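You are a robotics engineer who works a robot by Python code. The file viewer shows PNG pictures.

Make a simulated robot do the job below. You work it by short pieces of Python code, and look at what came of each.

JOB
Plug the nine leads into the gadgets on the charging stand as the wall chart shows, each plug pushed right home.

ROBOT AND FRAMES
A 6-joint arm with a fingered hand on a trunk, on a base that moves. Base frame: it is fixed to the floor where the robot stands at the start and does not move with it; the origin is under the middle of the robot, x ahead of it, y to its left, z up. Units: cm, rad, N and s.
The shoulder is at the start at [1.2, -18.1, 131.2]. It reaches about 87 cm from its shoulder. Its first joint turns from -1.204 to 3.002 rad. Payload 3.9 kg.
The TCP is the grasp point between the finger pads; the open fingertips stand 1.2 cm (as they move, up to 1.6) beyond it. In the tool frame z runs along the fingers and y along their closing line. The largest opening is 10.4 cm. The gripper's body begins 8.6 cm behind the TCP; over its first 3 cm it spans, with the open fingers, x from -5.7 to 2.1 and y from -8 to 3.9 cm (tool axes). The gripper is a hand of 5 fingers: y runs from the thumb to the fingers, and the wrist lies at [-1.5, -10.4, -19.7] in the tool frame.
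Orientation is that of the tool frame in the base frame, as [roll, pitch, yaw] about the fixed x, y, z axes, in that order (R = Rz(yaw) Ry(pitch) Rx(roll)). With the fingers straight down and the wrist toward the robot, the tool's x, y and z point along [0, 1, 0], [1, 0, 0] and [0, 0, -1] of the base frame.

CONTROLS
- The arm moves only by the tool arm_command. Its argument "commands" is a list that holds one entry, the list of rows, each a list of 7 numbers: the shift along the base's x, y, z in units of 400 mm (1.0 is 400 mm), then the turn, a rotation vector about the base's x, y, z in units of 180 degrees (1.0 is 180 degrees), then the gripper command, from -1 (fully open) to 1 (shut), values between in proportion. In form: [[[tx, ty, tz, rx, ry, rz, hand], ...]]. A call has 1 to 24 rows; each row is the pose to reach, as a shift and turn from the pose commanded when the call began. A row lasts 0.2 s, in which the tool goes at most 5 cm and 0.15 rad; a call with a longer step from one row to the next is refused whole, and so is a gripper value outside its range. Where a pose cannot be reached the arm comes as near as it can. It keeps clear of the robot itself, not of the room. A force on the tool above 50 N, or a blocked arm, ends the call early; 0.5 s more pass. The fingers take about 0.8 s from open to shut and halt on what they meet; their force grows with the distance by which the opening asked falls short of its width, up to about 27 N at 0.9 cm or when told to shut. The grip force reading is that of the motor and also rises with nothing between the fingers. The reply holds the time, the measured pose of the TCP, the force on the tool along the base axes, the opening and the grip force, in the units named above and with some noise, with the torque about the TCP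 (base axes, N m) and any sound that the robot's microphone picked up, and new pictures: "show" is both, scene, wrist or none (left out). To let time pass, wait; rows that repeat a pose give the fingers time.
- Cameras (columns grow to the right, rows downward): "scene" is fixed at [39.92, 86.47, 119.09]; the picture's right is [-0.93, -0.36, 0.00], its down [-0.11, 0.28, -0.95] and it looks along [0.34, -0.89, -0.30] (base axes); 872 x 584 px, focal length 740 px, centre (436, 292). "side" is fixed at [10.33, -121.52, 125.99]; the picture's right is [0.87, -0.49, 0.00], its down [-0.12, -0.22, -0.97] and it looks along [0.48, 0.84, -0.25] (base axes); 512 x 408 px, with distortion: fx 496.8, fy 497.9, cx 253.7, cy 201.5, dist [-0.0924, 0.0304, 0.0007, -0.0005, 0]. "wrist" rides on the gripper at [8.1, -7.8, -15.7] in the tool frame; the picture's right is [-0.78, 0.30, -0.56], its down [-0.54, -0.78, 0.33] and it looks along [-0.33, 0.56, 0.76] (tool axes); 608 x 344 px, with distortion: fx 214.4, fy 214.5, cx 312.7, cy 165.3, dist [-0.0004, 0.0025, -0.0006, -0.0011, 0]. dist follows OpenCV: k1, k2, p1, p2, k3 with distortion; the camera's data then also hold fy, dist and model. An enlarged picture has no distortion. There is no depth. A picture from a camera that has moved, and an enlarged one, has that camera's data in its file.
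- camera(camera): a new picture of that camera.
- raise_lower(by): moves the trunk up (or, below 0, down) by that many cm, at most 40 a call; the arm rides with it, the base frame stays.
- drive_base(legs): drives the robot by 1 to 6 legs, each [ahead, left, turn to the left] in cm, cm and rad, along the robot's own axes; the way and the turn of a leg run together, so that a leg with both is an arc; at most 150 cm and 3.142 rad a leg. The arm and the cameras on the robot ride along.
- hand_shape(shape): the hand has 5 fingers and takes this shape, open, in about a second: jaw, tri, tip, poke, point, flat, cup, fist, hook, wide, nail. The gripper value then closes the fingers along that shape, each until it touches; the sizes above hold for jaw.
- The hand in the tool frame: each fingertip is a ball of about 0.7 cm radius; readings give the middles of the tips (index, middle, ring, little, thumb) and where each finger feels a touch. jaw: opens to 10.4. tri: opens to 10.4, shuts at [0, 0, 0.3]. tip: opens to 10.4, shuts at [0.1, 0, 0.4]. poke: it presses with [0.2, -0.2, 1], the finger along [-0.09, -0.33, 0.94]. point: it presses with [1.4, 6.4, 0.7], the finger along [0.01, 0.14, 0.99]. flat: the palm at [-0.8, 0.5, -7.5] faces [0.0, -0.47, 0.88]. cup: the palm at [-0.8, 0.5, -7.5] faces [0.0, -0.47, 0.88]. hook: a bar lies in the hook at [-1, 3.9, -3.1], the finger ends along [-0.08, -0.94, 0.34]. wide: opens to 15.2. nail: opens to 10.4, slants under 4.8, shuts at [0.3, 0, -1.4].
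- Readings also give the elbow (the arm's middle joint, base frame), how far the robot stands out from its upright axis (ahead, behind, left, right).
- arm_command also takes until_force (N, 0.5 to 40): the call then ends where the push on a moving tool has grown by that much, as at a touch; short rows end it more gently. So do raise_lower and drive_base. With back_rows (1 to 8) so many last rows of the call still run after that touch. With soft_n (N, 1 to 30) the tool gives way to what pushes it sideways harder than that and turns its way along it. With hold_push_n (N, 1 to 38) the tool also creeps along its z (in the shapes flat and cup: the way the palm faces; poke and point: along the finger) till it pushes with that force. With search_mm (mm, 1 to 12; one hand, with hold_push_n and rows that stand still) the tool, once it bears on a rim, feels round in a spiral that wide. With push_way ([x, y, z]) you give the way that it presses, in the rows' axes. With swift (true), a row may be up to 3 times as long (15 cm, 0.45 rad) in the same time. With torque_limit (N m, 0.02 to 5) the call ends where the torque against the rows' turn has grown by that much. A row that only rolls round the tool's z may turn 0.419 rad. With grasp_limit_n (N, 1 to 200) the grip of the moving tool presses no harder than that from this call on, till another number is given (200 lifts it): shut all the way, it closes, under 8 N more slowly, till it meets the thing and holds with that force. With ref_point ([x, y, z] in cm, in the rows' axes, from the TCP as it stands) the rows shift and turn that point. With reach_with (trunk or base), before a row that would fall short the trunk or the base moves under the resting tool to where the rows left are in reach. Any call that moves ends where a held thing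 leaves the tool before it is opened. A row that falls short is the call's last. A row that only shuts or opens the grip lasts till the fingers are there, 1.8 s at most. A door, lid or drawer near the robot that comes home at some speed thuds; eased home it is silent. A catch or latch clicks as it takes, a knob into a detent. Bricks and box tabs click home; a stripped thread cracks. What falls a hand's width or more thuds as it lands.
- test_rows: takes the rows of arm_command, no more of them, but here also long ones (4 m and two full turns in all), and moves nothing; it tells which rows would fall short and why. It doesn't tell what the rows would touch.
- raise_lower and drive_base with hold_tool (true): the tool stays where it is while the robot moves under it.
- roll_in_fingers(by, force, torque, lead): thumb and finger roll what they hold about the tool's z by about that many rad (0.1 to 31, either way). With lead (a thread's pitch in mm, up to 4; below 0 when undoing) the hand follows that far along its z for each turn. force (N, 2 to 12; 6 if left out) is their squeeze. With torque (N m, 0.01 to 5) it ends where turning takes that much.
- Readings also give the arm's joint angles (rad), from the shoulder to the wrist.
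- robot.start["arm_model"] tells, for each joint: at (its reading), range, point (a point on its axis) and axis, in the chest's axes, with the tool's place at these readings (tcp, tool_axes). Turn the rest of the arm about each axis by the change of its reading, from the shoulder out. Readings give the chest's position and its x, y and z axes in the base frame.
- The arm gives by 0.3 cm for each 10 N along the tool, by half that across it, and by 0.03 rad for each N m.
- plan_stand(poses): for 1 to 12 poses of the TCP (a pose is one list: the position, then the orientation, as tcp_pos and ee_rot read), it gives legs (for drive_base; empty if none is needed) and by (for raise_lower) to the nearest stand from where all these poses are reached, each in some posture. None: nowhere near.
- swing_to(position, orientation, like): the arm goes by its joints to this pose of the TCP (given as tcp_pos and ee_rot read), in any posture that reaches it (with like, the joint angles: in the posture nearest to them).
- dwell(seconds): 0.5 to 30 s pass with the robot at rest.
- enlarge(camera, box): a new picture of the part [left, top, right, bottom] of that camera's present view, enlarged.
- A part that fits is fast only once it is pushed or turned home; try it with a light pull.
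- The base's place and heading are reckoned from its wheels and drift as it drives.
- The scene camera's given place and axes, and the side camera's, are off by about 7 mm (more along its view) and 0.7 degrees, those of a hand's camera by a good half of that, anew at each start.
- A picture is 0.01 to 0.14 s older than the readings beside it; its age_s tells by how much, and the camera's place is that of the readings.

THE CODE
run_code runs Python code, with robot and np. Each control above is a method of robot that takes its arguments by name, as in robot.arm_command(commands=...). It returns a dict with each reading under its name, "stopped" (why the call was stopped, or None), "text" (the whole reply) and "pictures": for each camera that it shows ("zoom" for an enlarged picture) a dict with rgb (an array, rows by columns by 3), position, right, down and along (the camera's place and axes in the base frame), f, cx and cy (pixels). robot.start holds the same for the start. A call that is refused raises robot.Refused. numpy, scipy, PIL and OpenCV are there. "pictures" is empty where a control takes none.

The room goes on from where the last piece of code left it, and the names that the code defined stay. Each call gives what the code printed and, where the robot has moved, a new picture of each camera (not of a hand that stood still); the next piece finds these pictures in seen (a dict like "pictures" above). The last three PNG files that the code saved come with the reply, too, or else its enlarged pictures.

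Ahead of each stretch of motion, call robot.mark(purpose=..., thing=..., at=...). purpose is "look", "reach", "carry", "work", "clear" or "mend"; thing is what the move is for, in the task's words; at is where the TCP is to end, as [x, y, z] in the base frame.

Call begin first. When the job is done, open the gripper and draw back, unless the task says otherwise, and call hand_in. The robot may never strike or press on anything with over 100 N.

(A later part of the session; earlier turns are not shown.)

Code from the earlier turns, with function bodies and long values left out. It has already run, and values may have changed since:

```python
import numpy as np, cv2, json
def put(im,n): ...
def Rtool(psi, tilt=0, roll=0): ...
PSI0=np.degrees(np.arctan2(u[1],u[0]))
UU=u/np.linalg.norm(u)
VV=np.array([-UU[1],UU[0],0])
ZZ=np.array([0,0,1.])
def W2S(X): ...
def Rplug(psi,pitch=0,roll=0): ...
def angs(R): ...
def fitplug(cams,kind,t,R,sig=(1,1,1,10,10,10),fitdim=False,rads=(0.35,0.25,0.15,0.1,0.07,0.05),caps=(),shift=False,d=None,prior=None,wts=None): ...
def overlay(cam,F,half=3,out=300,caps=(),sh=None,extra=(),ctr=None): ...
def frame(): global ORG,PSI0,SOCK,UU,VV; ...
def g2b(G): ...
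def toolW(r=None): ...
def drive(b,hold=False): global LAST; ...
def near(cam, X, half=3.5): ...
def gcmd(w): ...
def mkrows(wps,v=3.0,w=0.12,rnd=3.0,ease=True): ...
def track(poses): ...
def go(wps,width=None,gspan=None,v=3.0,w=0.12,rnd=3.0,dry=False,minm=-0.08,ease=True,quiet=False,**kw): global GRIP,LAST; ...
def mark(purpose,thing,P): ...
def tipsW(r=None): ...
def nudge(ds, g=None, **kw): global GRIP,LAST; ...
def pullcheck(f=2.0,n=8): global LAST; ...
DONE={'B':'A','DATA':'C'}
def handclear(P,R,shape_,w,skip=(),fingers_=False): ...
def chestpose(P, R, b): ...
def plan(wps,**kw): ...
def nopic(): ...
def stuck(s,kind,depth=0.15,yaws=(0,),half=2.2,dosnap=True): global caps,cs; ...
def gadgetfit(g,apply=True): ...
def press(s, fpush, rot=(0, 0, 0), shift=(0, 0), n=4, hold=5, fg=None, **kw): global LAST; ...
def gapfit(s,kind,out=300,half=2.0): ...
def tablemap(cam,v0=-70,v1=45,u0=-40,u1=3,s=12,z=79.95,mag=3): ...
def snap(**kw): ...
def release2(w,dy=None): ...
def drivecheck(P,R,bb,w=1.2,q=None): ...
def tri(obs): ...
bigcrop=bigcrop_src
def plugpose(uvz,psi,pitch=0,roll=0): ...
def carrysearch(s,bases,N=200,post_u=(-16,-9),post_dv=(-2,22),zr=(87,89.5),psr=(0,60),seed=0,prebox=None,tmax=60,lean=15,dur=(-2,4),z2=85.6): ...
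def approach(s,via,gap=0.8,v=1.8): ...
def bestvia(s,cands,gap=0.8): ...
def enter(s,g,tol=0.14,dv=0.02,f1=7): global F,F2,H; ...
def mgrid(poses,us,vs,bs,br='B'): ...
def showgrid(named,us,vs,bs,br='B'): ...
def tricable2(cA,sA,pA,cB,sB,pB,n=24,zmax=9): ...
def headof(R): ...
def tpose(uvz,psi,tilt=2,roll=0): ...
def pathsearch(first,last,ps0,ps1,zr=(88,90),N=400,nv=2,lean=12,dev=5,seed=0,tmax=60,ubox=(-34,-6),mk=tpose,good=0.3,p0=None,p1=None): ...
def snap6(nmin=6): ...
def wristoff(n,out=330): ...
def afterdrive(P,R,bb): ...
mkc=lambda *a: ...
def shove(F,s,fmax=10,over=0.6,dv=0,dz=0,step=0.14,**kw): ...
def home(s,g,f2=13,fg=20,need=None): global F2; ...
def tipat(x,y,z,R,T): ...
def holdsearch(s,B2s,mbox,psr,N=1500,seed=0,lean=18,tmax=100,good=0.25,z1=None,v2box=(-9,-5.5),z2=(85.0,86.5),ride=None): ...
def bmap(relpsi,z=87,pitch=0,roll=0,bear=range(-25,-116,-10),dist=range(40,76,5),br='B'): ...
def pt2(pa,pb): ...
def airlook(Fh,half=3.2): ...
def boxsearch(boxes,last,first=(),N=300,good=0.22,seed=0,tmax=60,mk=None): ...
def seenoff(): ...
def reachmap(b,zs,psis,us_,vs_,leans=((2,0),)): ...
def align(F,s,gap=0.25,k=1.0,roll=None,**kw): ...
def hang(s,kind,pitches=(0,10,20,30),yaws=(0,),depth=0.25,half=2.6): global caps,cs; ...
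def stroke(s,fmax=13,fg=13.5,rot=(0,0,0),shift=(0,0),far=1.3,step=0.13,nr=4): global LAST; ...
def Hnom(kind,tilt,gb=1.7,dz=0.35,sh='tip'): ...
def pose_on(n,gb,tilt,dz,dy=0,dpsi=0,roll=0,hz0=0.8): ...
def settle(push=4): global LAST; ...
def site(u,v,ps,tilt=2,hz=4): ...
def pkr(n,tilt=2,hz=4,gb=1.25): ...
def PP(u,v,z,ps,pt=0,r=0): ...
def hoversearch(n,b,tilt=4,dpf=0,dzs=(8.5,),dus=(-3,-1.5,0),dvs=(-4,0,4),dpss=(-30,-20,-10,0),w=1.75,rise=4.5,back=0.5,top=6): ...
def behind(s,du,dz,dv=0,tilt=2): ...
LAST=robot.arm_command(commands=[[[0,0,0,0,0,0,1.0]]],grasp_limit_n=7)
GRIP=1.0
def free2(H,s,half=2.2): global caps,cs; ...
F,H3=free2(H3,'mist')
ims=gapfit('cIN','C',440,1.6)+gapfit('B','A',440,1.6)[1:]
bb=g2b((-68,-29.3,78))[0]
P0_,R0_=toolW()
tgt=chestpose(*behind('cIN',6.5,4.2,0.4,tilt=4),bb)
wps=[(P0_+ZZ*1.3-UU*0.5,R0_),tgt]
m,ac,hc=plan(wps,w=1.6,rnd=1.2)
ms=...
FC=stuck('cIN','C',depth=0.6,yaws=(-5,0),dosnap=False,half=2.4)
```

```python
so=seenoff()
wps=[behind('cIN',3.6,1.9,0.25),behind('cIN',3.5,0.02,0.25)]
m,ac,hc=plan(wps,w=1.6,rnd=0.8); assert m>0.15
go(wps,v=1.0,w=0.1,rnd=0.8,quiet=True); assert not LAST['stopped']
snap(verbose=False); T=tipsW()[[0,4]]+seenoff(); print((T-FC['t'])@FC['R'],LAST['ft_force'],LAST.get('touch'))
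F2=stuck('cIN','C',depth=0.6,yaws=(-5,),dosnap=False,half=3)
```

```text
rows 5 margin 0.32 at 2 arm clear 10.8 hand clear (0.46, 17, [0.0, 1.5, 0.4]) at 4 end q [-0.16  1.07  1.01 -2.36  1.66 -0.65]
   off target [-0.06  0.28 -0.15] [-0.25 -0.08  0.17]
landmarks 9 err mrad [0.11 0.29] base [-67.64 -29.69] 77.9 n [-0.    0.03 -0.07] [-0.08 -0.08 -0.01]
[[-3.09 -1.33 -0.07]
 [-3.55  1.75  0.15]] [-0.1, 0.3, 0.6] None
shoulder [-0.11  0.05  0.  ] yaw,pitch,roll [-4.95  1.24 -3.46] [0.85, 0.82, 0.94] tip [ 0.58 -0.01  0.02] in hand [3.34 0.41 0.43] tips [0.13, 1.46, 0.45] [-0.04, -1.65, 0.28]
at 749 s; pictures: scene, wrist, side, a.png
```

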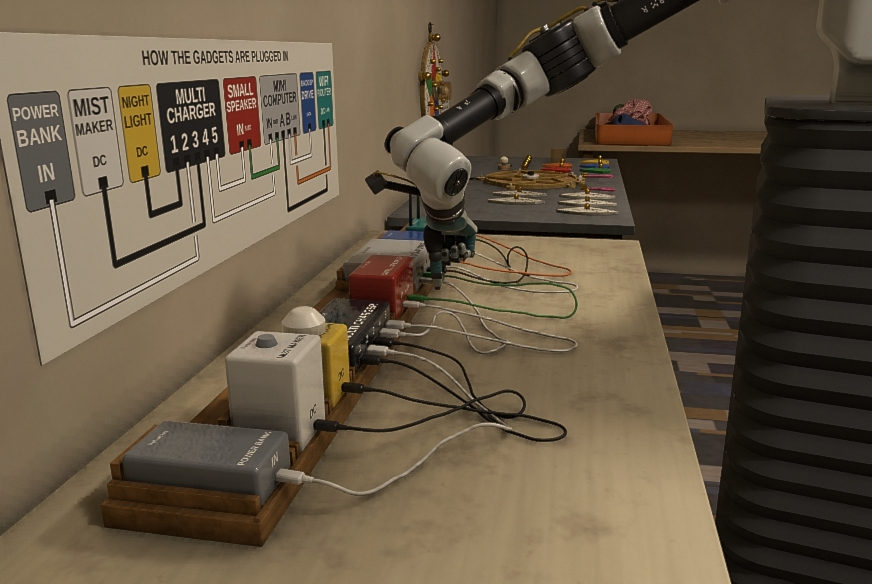

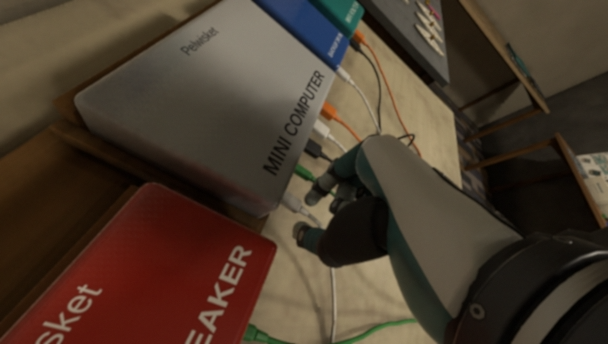

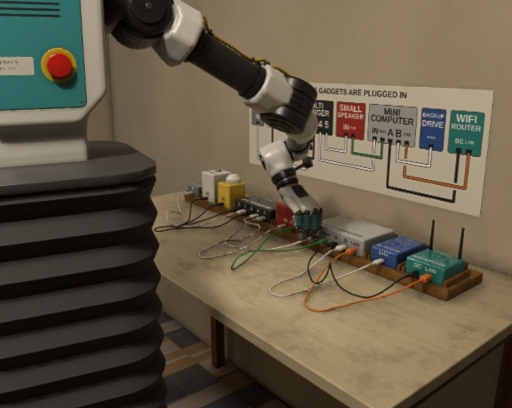

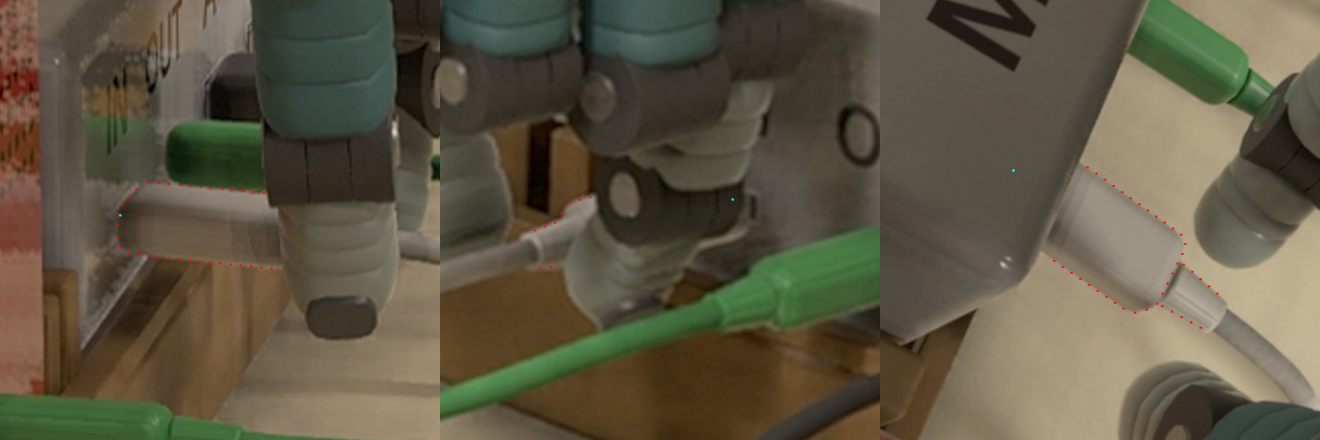

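```python
d=-VV*0.33-UU*0.15+ZZ*0.03
nudge([d*0.6,d,d],g=[GRIP,1.0,1.0],grasp_limit_n=7)
sn=press('cIN',10,shift=(-0.08,0.05),n=4,hold=5)
snap(verbose=False); gadgetfit('pc'); F2=stuck('cIN','C',depth=0.65,yaws=(-3,0),dosnap=False,half=3)
```

```text
tcp [ -3.58 -27.94  83.94] force u,v,z [-1.08  0.23  1.  ] width 0.0 grip 6.6 None ['touch: [[0.23, 0.24, 0.41], -, -, -, [0.12, -0.29, 0.41]]']
tcp [ -3.22 -28.15  83.97] force u,v,z [-7.81 -0.44  0.8 ] width 0.0 grip 7.1 None ['touch: [[0.22, 0.18, 0.4], -, -, -, [-0.2, -0.28, 0.51]]']
landmarks 9 err mrad [0.16 0.27] base [-67.67 -29.72] 78.0 n [ 0.11  0.02 -0.04] [ 0.02  0.01 -0.05]
pc shift [0.1  0.01] deg 0.01 seen [5, 8] res 0.9
shoulder [-0.05 -0.05 -0.06] yaw,pitch,roll [-0.87  0.39 -5.54] [0.82, 0.86, 0.95] tip [ 0.64 -0.06 -0.06] in hand [ 3.26 -0.01  0.49] tips [0.08, 0.63, 0.49] [-0.27, -0.97, 0.37]
at 752 s; pictures: scene, wrist, side, a.png
```

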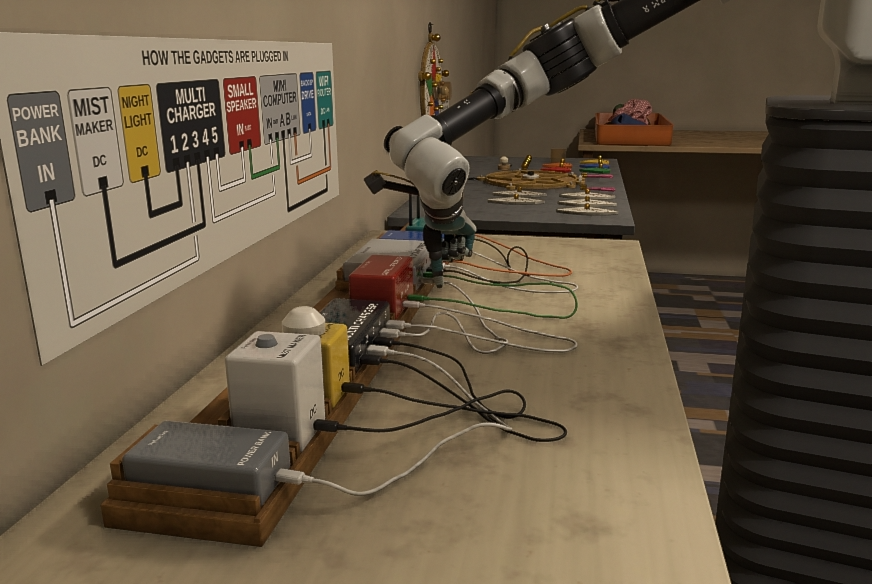

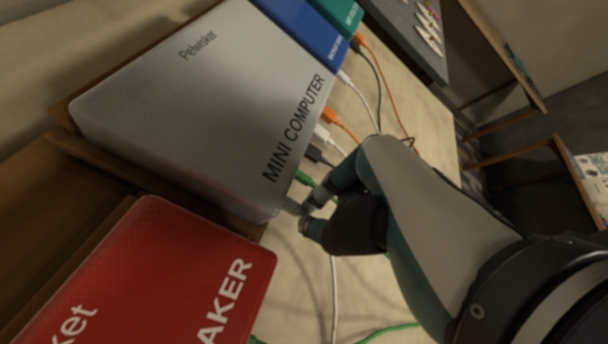

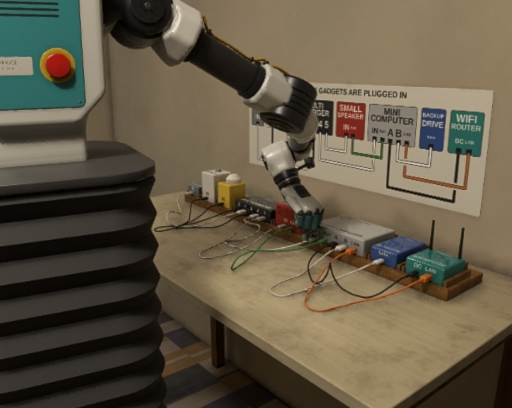

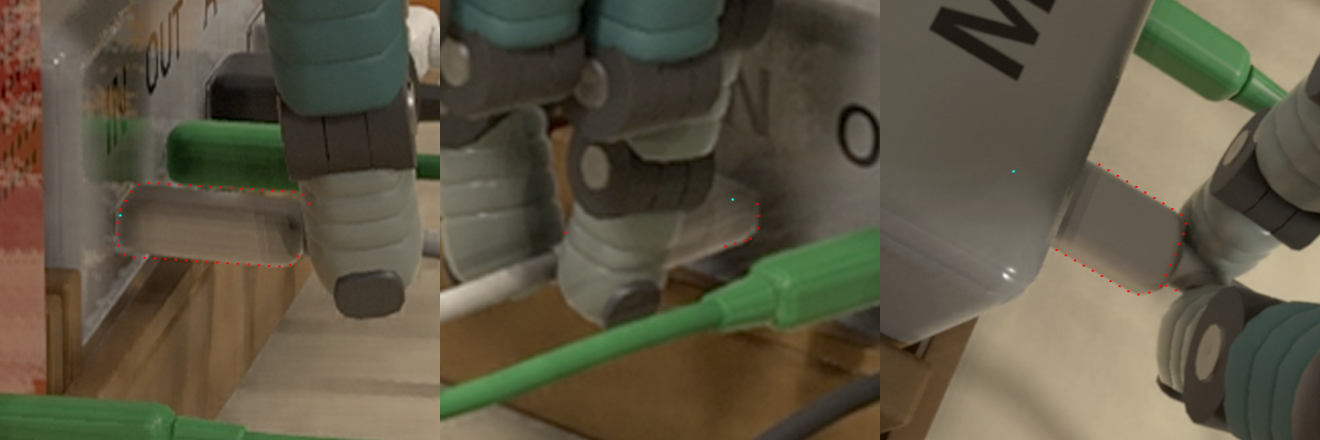

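```python
mark('clear','plug in computer IN',toolW()[0]+ZZ*2.3-UU*0.6)
d=-UU*0.55
nudge([d*0.35,d*0.8,d,d],g=gcmd(1.55)); print(LAST['fingertips'][0],LAST['fingertips'][4])
snap(verbose=False); P0_,R0_=toolW(); so=seenoff()
wps=[(P0_+ZZ*1.0,R0_),(P0_+ZZ*2.3-VV*0.8,R0_),behind('B',3.55,2.4,0.8),behind('B',3.55,1.7,0.0)]
m,ac,hc=plan(wps,w=1.55,rnd=1.0); assert m>0.15 and hc>0.1
mark('work','press the plug in computer B right home',behind('B',3.1,0.1)[0])
go(wps,v=1.4,w=0.1,rnd=1.0,quiet=True); assert not LAST['stopped']
snap(); gadgetfit('pc'); put(np.hstack(gapfit('cIN','C')),'b.png'); F2=stuck('B','A',depth=0.82,yaws=(-2,),dosnap=False,half=3)
T=tipsW()[[0,4]]+seenoff(); print((T-F2['t'])@F2['R'])
```

```text
tcp [ -3.39 -27.98  84.09] force u,v,z [-0.86 -0.4   0.7 ] width 1.85 grip 0.2 None []
[0.12, 1.58, 0.32] [0.14, -1.59, 0.27]
landmarks 10 err mrad [0.11 0.23] base [-67.68 -29.63] 77.9 n [ 0.    0.05 -0.04] [-0.11  0.07  0.06]
   rows 8 margin 0.3 at 6 arm clear 11.5 hand clear (0.59, 17, [0.0, -1.6, 0.3]) at 0 end q [-0.81  1.39  1.14 -1.81  1.27 -0.54]
   off target [-0.04 -0.1   0.04] [ 0.08 -0.11  0.17]
landmarks 11 err mrad [0.12 0.29] base [-67.68 -29.65] 77.9 n [ 0.02 -0.04 -0.01] [0.02 0.03 0.02]
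pc shift [0.1  0.01] deg -0.01 seen [7, 3] res 1.2
cIN shoulder [-0.03  0.01 -0.01] [0.55 0.24 1.24] [0.98, 0.85]
shoulder [-0.08  0.02  0.1 ] yaw,pitch,roll [-3.01  1.32 15.49] [0.75, 0.77, 0.77] tip [ 0.84 -0.02  0.13] in hand [ 3.49 -0.09  2.01] tips [0.12, 1.58, 0.32] [0.14, -1.59, 0.27]
[[-3.29 -1.36  2.07]
 [-3.45  1.71  1.28]]
at 756 s; pictures: scene, wrist, side, b.png, a.png
```

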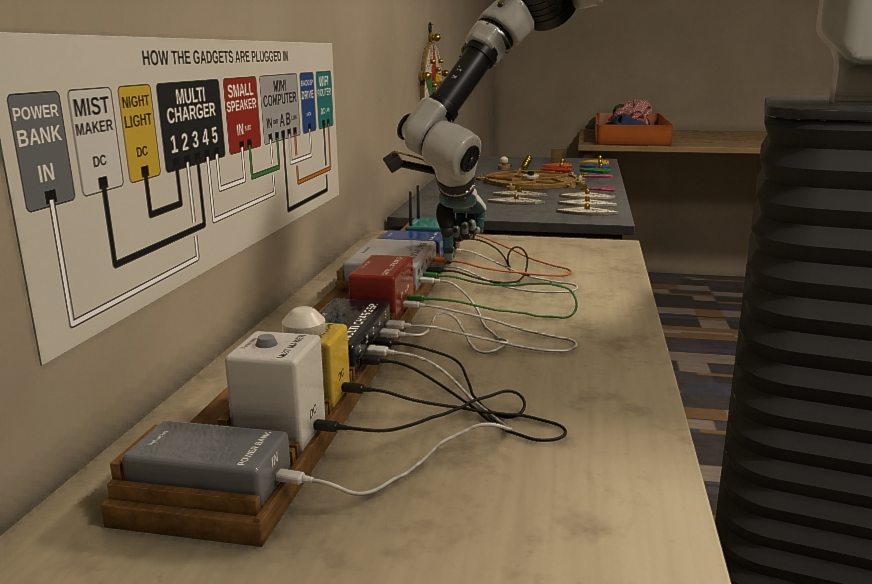

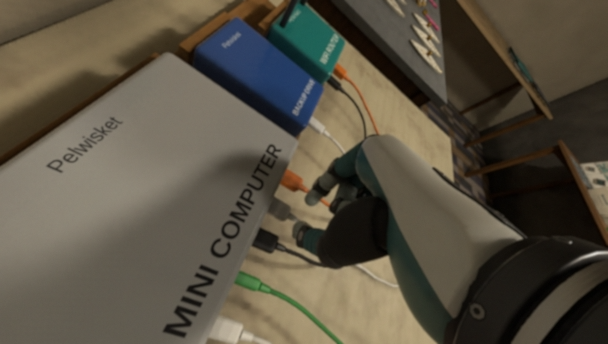

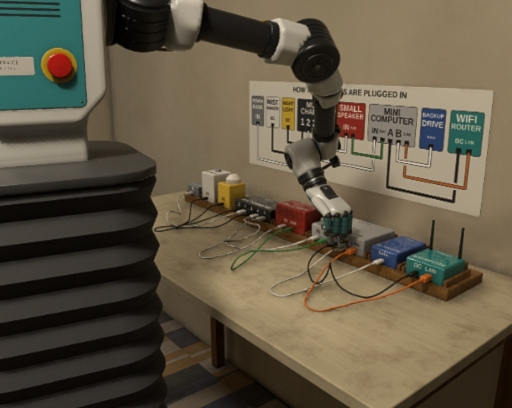

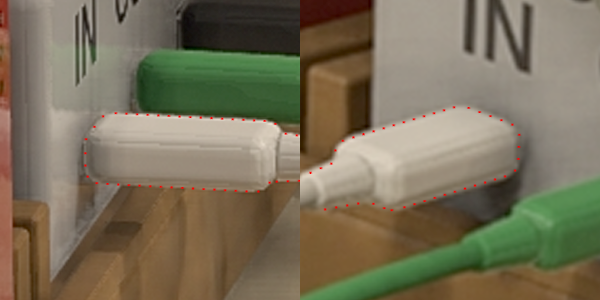

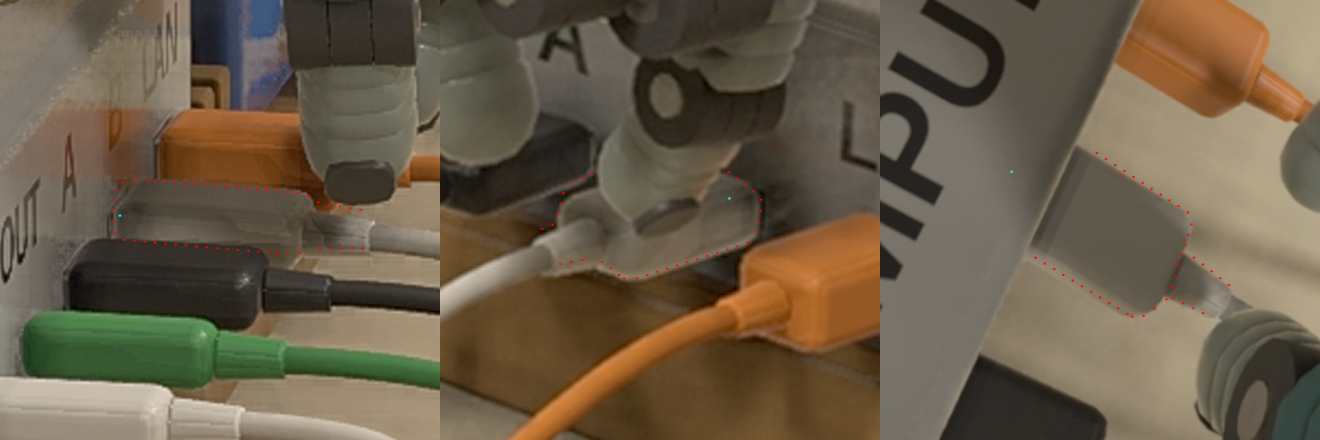

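```python
T=tipsW()[[0,4]]+seenoff(); rel=W2S(T.mean(0))-W2S(SOCK['B']); print(rel)
d=VV*(0.1-rel[1]); dz=-0.03-rel[2]
nudge([d*0.6+ZZ*dz*0.35,d+ZZ*dz*0.75,d+ZZ*dz],until_force=4)
assert not LAST['stopped']
LAST=robot.arm_command(commands=[[[0,0,0,0,0,0,1.0]]],grasp_limit_n=7); GRIP=1.0
sn=press('B',11,shift=(0.05,0.08),n=4,hold=5)
snap(verbose=False); gadgetfit('pc'); F2=stuck('B','A',depth=0.88,yaws=(-2,1),dosnap=False,half=3)
```

```text
[-3.49 -0.07  1.69]
tcp [ -3.47 -37.14  83.93] force u,v,z [0.04 0.3  0.2 ] width 1.85 grip 0.1 None []
tcp [ -3.06 -37.33  83.98] force u,v,z [-10.44  -0.51   0.8 ] width 0.15 grip 6.6 None ['touch: [[0.29, 0.62, 0.41], -, -, -, [-0.15, -0.15, 0.43]]']
landmarks 9 err mrad [0.2 0.3] base [-67.69 -29.63] 77.9 n [ 0.    0.09 -0.03] [ 0.02 -0.02  0.03]
pc shift [0.1  0.01] deg 0.03 seen [7, 3] res 1.0
shoulder [-0.    0.05  0.14] yaw,pitch,roll [ 3.24  1.02 13.8 ] [0.79, 0.38, 0.94] tip [0.91 0.1  0.15] in hand [ 3.16 -0.01  0.28] tips [0.22, 0.86, 0.46] [-0.35, -0.59, 0.3]
at 761 s; pictures: scene, wrist, side, a.png
```

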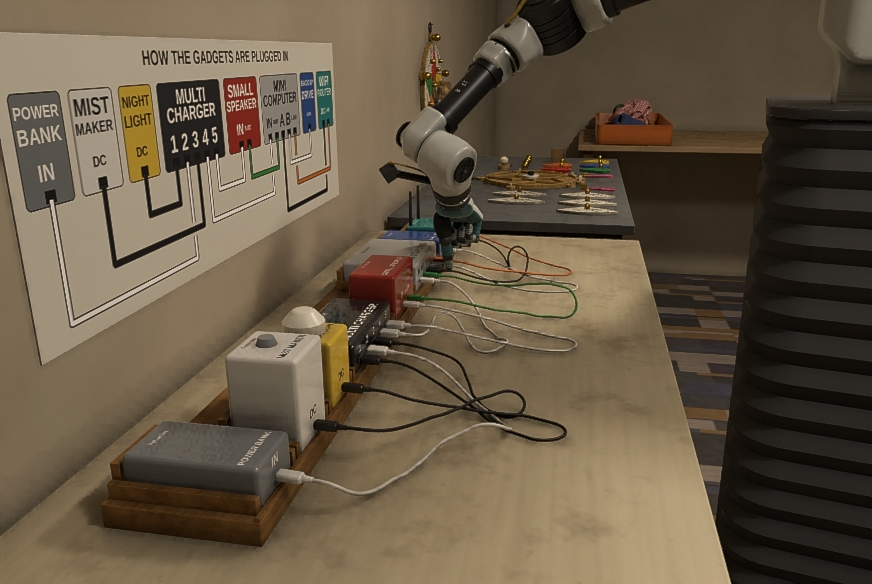

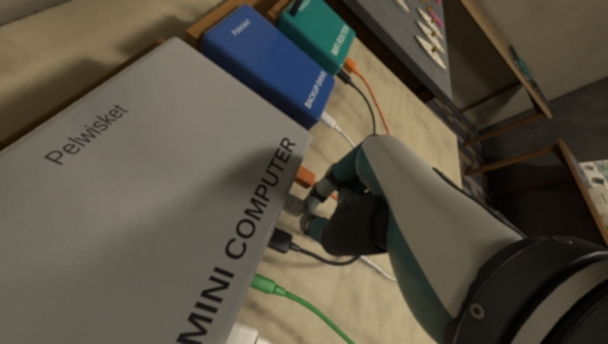

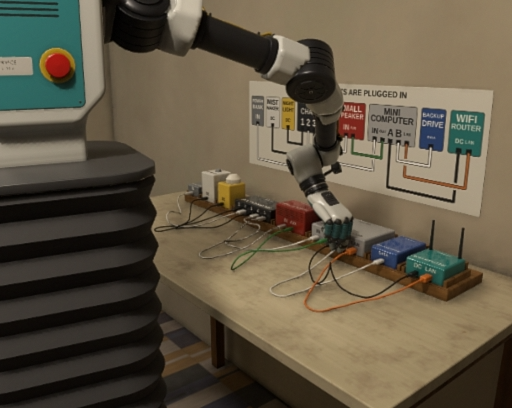

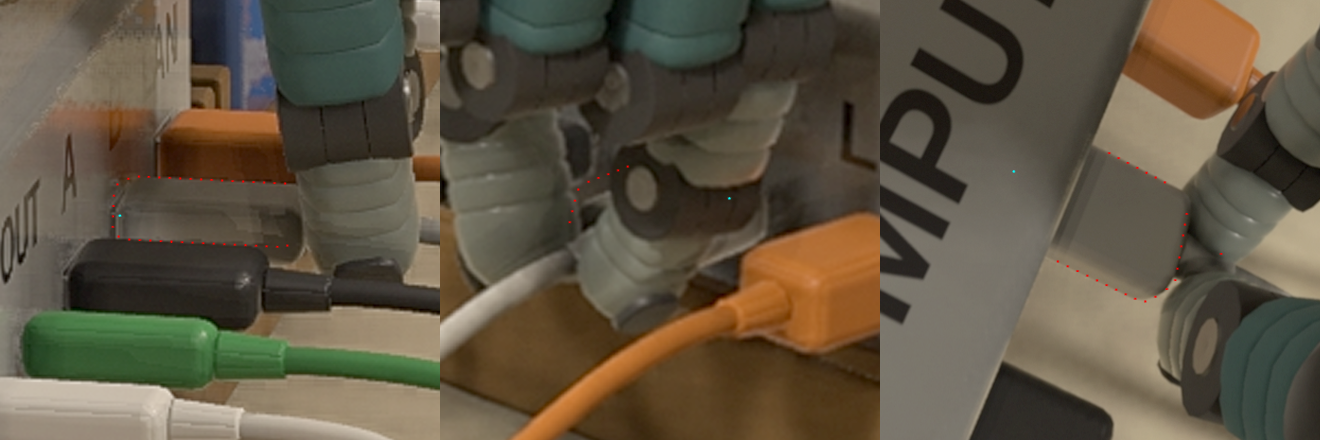

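```python
sn=press('B',11,shift=(0.22,0.0),n=3,hold=2)
snap(verbose=False); F2=stuck('B','A',depth=0.88,yaws=(0,),dosnap=False,half=3)
P0_,R0_=toolW()
mark('clear','plug in computer B, job done',P0_+ZZ*12-UU*14)
d=-UU*0.6
nudge([d*0.35,d*0.8,d,d],g=gcmd(1.55)); print(LAST['fingertips'][0],LAST['fingertips'][4])
P0_,R0_=toolW(); best=[]
for du,dz,dv,t in[(du,dz,dv,t) for du in(10,14) for dz in(10,13) for dv in(0,4,8) for t in(2,-10)]:
    wps=[(P0_+ZZ*1.3,R0_),(P0_+ZZ*4-UU*1.0,R0_),(P0_+ZZ*dz-UU*du+VV*dv,Rtool(PSI0-8,t,0))]
    ms,qs=track(mkrows(wps,2.5,0.15,2.0,False)); best.append((round(float(ms.min()),2),du,dz,dv,t))
print(sorted(best)[::-1][:10])
```

```text
tcp [ -3.1  -37.09  84.03] force u,v,z [-11.67  -1.47  -0.1 ] width 0.15 grip 6.9 None ['touch: [[0.31, 0.76, 0.42], -, -, -, [-0.33, -0.01, 0.41]]']
landmarks 9 err mrad [0.14 0.2 ] base [-67.68 -29.63] 77.9 n [-0.02 -0.01 -0.05] [ 0.02  0.04 -0.01]
shoulder [ 0.   -0.01  0.11] yaw,pitch,roll [ 0.21  0.06 13.8 ] [0.77, 0.7, 0.95] tip [ 0.92 -0.01  0.11] in hand [3.13 0.18 0.35] tips [0.01, 0.98, 0.44] [-0.35, -0.59, 0.3]
tcp [ -3.23 -36.93  84.13] force u,v,z [ 0.15 -0.42  0.3 ] width 1.5 grip 0.1 None []
[0.13, 1.49, 0.44] [0.02, -1.59, 0.29]
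[(-9.0, 14, 13, 8, 2), (-9.0, 14, 13, 8, -10), (-9.0, 14, 13, 4, 2), (-9.0, 14, 13, 4, -10), (-9.0, 14, 13, 0, 2), (-9.0, 14, 13, 0, -10), (-9.0, 14, 10, 8, 2), (-9.0, 14, 10, 8, -10), (-9.0, 14, 10, 4, 2), (-9.0, 14, 10, 4, -10)]
at 764 s; pictures: scene, wrist, side, a.png
```

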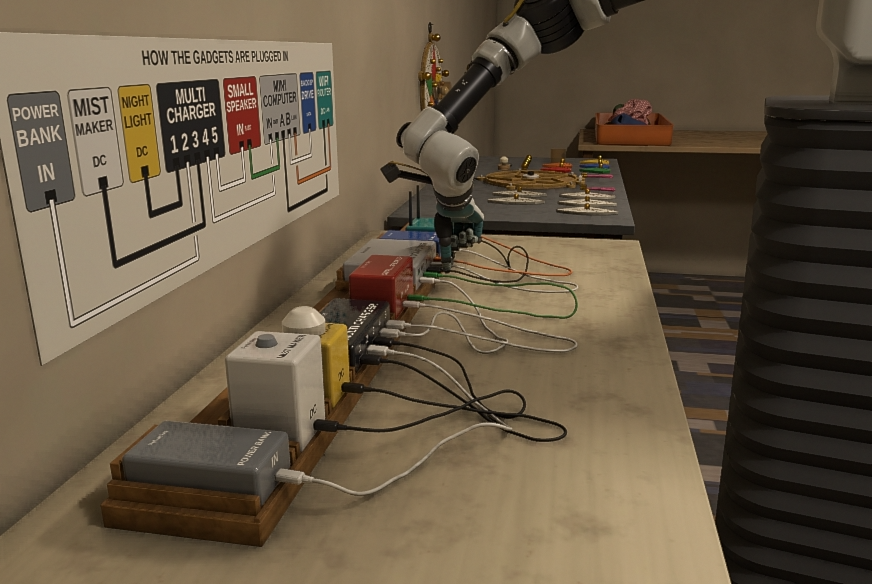

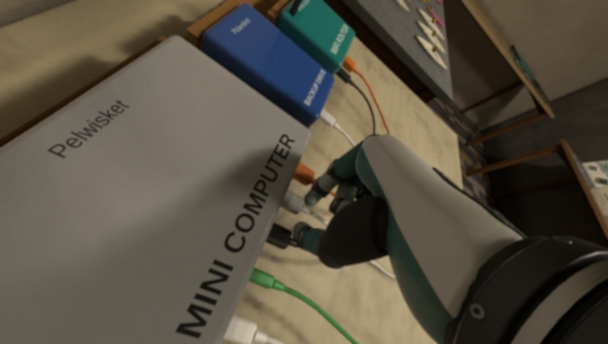

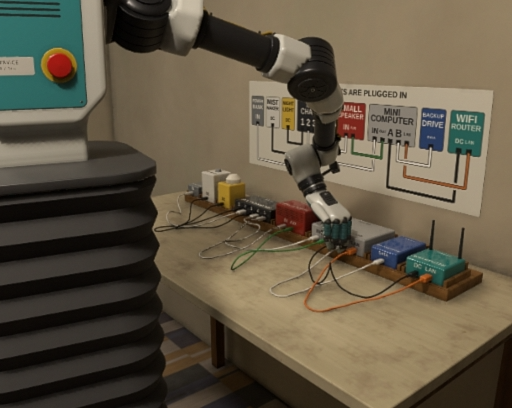

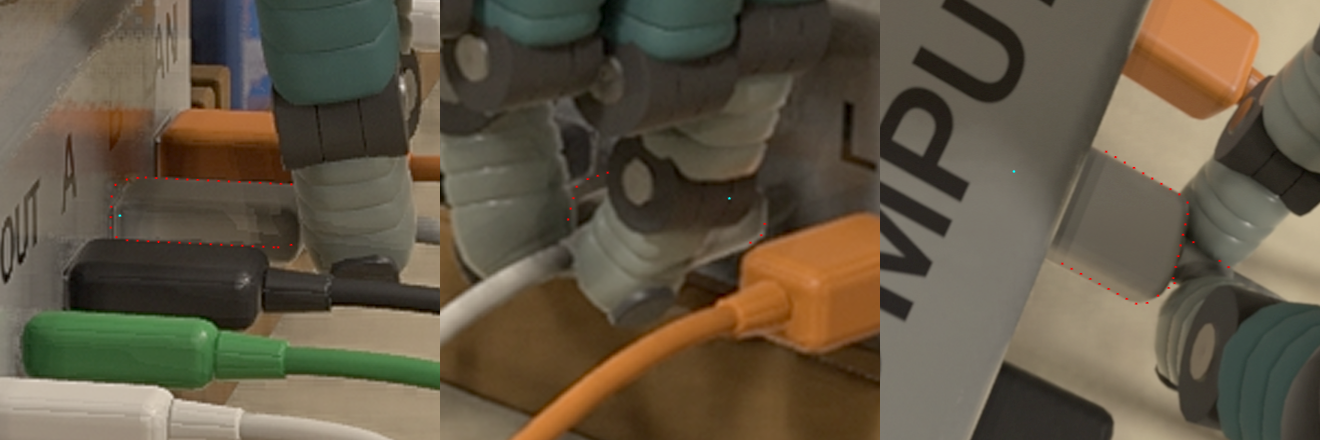

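```python
best=[]
for du in(4,8,12):
  for dz in(6,9):
    for dv in(4,9,14):
      for ps in(0,-25,-45):
        wps=[(P0_+ZZ*1.2,R0_),(P0_+ZZ*2.8-UU*0.4+VV*0.8,R0_),(P0_+ZZ*dz-UU*du+VV*dv,Rtool(PSI0+ps,2,0))]
        ms,qs=track(mkrows(wps,2.5,0.15,1.5,False)); best.append((round(float(ms.min()),2),round(float(ms[-1]),2),du,dz,dv,ps))
for r in sorted(best,key=lambda r:-(min(r[0],0.18)+0.004*(r[2]+r[3])))[:12]: print(r)
nopic()
```

```text
(0.17, 0.22, 12, 9, 14, -45)
(0.18, 0.18, 12, 6, 14, -45)
(0.18, 0.34, 8, 6, 9, -25)
(0.23, 0.33, 8, 6, 9, -45)
(0.19, 0.25, 4, 9, 9, -45)
(0.15, 0.15, 12, 6, 9, -45)
(0.21, 0.21, 4, 6, 4, -45)
(0.25, 0.25, 4, 6, 9, -25)
(0.2, 0.2, 4, 6, 9, -45)
(0.14, 0.14, 8, 6, 14, 0)
(0.14, 0.16, 4, 9, 14, 0)
(0.12, 0.12, 12, 6, 14, 0)
at 764 s; pictures: z.png
```

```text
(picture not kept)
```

```python
wps=[(P0_+ZZ*1.2,R0_),(P0_+ZZ*2.8-UU*0.4+VV*0.8,R0_),(P0_+ZZ*9-UU*12+VV*13,Rtool(PSI0-48,2,0))]
m,ac,hc=plan(wps,w=1.55,rnd=1.5); print(handclear(*wps[-1],'tip',10.4)); assert m>0.1
mark('clear','hand clear of the charging stand',wps[-1][0])
go(wps,v=2.0,w=0.12,rnd=1.5,quiet=True,width=10.4,gspan=(2.3,2.95),grasp_limit_n=200); print(LAST['stopped'],LAST['gripper_width'],GRIP)
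snap()
for g in ('bank','mist','light','chg','spk','pc','drv','rt'): gadgetfit(g)
order=['bank','mist','light','c1','c2','c3','c4','c5','spIN','AUX','cIN','OUT','A','B','LAN','DATA','rDC','rLAN']
IM={s:gapfit(s,DONE[s],220) for s in order}
tl=[x for s in order for x in IM[s]]
put(np.vstack([np.hstack(tl[i:i+6]) for i in range(0,18,6)]),'a.png'); put(np.vstack([np.hstack(tl[i:i+6]) for i in range(18,36,6)]),'b.png')
put(np.vstack([tablemap('scene',-75,42,-34,4,11),tablemap('side',-75,42,-34,4,11)]),'c.png')
```

```text
rows 13 margin 0.16 at 2 arm clear 12.0 hand clear (0.17, 19, [0.0, -1.6, 0.3]) at 0 end q [-0.48  1.35  1.33 -1.48  1.68  0.33]
(9.0, -1, [0.0, 5.9, 0.4])
   off target [ 0.03 -0.07 -0.12] [-0.25 -0.01  0.09]
None 9.65 -1.0
few landmarks []
bank shift [0.03 0.1 ] deg -0.11 seen [3, 1] res 0.2
mist shift [-0.1   0.03] deg -0.02 seen [4, 1] res 0.6
light shift [-0.1   0.11] deg 0.0 seen [1, 1] res 0.8
chg shift [0.09 0.11] deg 0.04 seen [7, 4] res 0.9
spk shift [-0.06  0.09] deg -0.36 seen [6, 6] res 1.0
pc shift [0.1  0.01] deg 0.0 seen [8, 10] res 1.0
drv shift [-0.1   0.03] deg 0.05 seen [3, 4] res 2.0
rt shift [-0.09 -0.07] deg -0.09 seen [2, 5] res 0.7
bank shoulder [-0.07  0.07  0.02] [-3.33  1.42 -0.91] [0.99, 0.81]
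mist shoulder [-0.04  0.05  0.02] [-2.58 -0.42  1.06] [1.0, 0.86]
light shoulder [-0.05  0.03  0.02] [-0.45  1.2   0.59] [1.0, 0.95]
c1 shoulder [-0.02  0.07  0.08] [ 2.97  2.44 -2.04] [0.86, 0.62]
c2 shoulder [-0.07  0.07  0.02] [-0.01  2.3  -2.37] [0.98, 0.55]
c3 shoulder [-0.03  0.08  0.06] [-1.11  2.92  0.79] [0.95, 0.59]
c4 shoulder [-0.04  0.05  0.01] [0.39 1.11 0.71] [0.97, 0.48]
c5 shoulder [-0.07 -0.08  0.03] [-0.11 -0.35 -0.36] [0.94, 0.62]
spIN shoulder [-0.14 -0.08  0.02] [0.72 1.36 8.  ] [0.83, 0.83]
AUX shoulder [-0.04 -0.01 -0.01] [-1.68 -0.12  6.2 ] [0.99, 0.77]
cIN shoulder [-0.04  0.02 -0.01] [0.07 0.64 1.11] [1.0, 0.84]
OUT shoulder [-0.03 -0.01  0.  ] [-0.36  0.62  5.25] [0.96, 0.59]
A shoulder [-0.05 -0.04  0.01] [1.91 1.2  1.46] [0.8, 0.76]
B shoulder [-0.06  0.01  0.02] [1.02 0.93 2.57] [0.62, 0.93]
LAN shoulder [ 0.02 -0.01 -0.03] [-1.88 -0.34  0.48] [0.82, 0.86]
DATA shoulder [-0.15  0.01  0.04] [-1.52  1.2   4.89] [0.75, 0.76]
rDC shoulder [-0.05  0.01  0.  ] [-2.89  0.48 -2.05] [0.98, 0.83]
rLAN shoulder [-0.06  0.03  0.05] [-2.25  0.02  1.71] [0.79, 0.85]
at 814 s; pictures: scene, wrist, side, a.png, b.png, c.png
```

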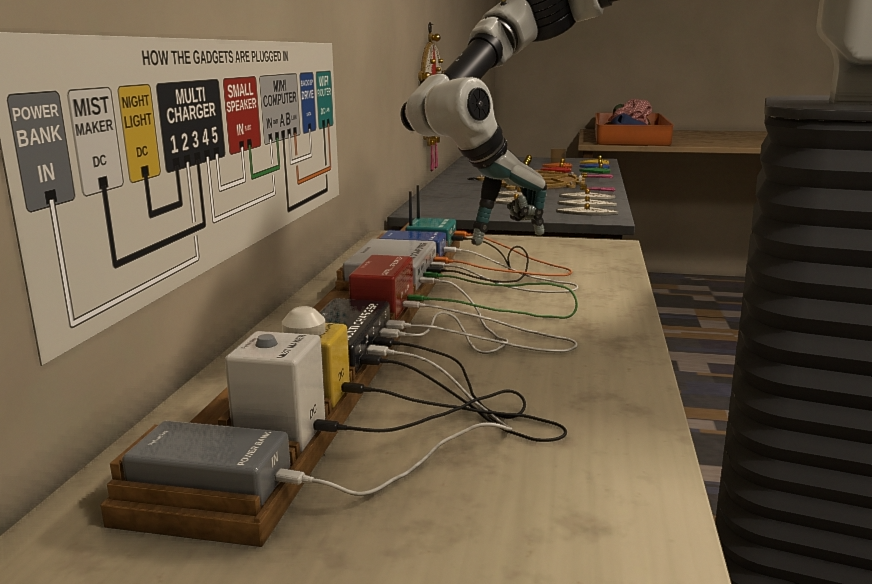

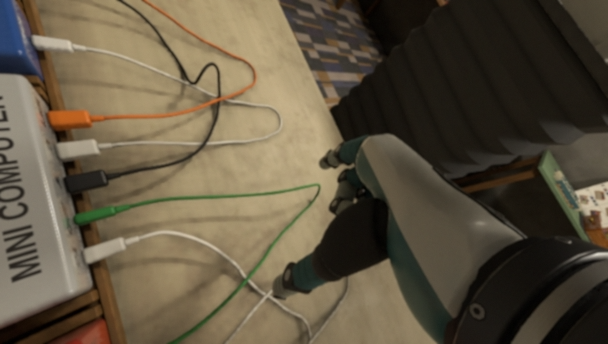

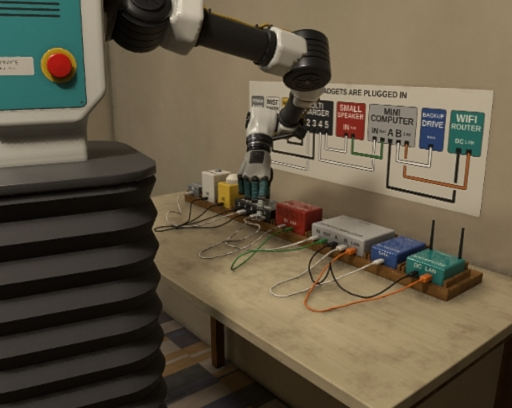

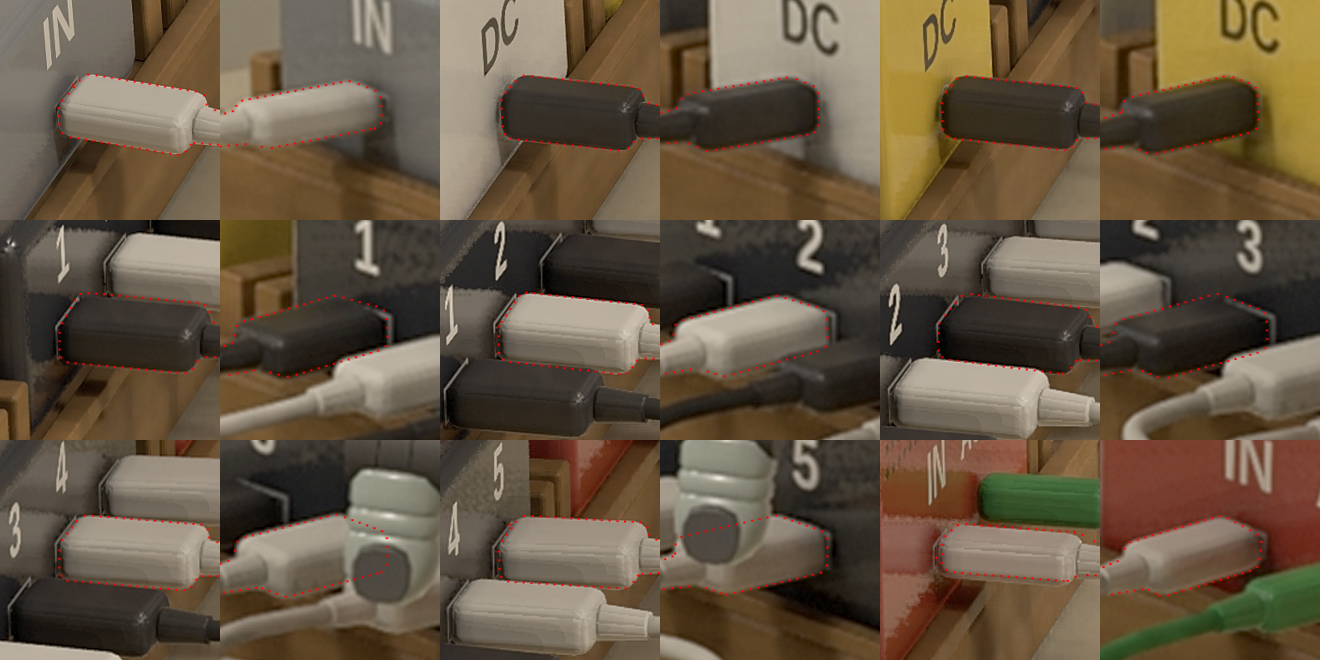

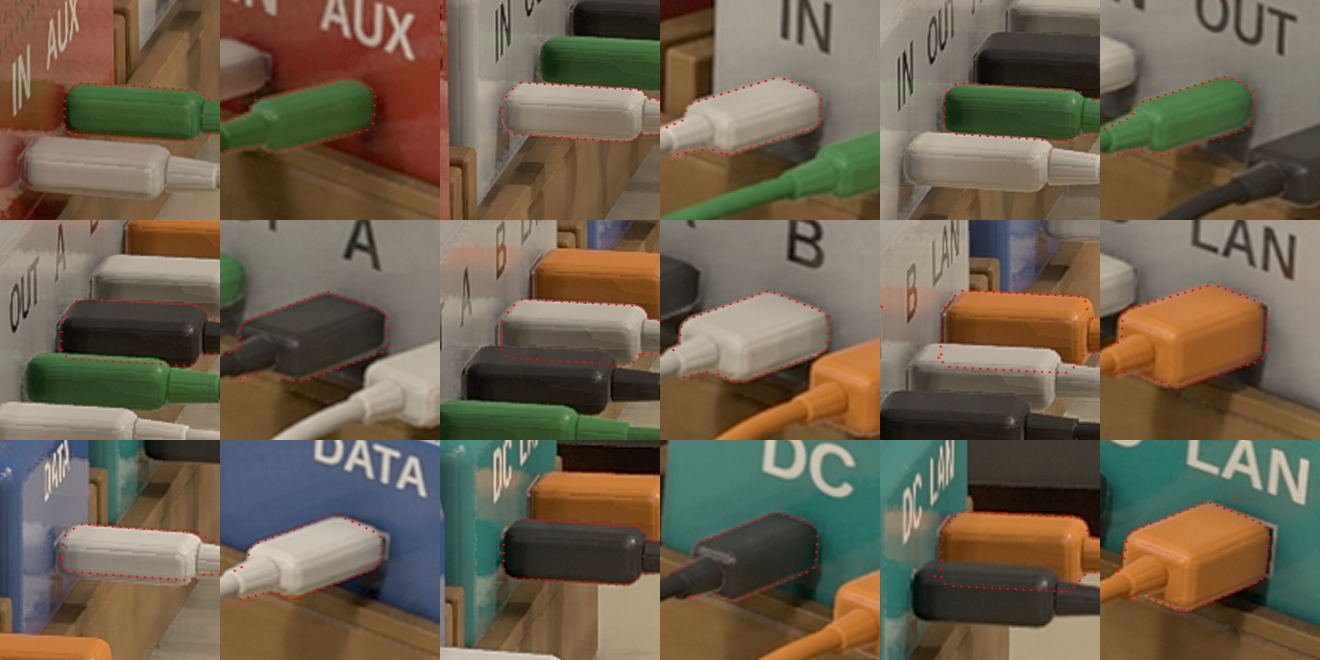

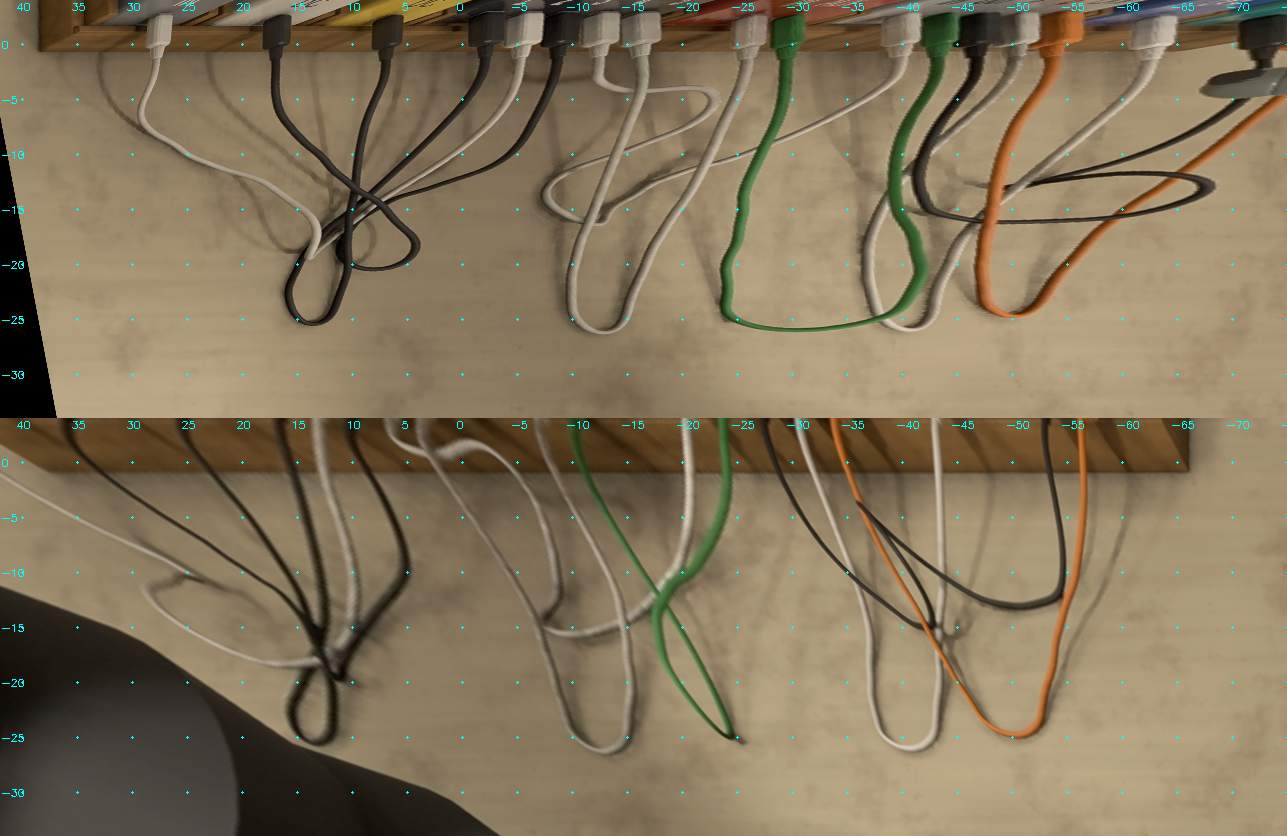

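```python
print(LAST['clock'])
def gapfit2(s,kind,out=440,half=1.8,use=('scene','side')):
    cams=[near(k,SOCK[s]-UU,3.5) for k in use]
    fc=[(SOCK[s]+UU*(0.45+i*0.4)+VV*j,0.5) for i in range(2) for j in(-.5,0,.5)]
    for g0 in(0.03,0.15):
        F=fitplug(cams,kind,SOCK[s]-UU*g0,Rplug(PSI0),sig=np.array((.4,.02,.02,3,2,0.5)),caps=fc,shift=0.005,rads=(0.12,0.1,0.07,0.05))
        print(s,g0,'shoulder',W2S(F['t'])-W2S(SOCK[s]),angs(F['R'])-[PSI0,0,0],F['q'])
    return [overlay(c,F,half,out,caps=fc,ctr=SOCK[s]-UU*1.2) for c in cams]
a=gapfit2('spIN','C'); b=gapfit2('DATA','C'); c_=gapfit2('cIN','C'); d_=gapfit2('bank','C')
put(np.vstack([np.hstack([a[0],b[0],c_[0]]),np.hstack([a[1],b[1],c_[1]])]),'a.png')
z=robot.enlarge(camera='wrist',box=[5,15,105,72])['pictures']['zoom']['rgb']; z2=robot.enlarge(camera='wrist',box=[55,222,155,279])['pictures']['zoom']['rgb']
put(np.hstack([z,z2]),'b.png')
```

```text
767.3
spIN 0.03 shoulder [-0.02  0.   -0.01] [-0.02  1.56  1.43] [0.95, 0.84]
spIN 0.15 shoulder [-0.06 -0.   -0.01] [0.06 1.6  1.71] [0.94, 0.91]
DATA 0.03 shoulder [-0.15  0.02  0.02] [-0.44  0.47  4.42] [0.68, 0.74]
DATA 0.15 shoulder [-0.15  0.02  0.02] [-0.44  0.44  4.36] [0.68, 0.76]
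cIN 0.03 shoulder [-0.04  0.01 -0.01] [-0.09  0.68  1.16] [0.99, 0.84]
cIN 0.15 shoulder [-0.06  0.01 -0.  ] [-0.04  0.78  1.22] [0.94, 0.85]
bank 0.03 shoulder [-0.05  0.07  0.01] [-1.48  1.29 -0.65] [0.92, 0.81]
bank 0.15 shoulder [-0.09  0.07  0.01] [-1.41  1.23 -0.6 ] [0.77, 0.84]
at 825 s; pictures: a.png, b.png
```

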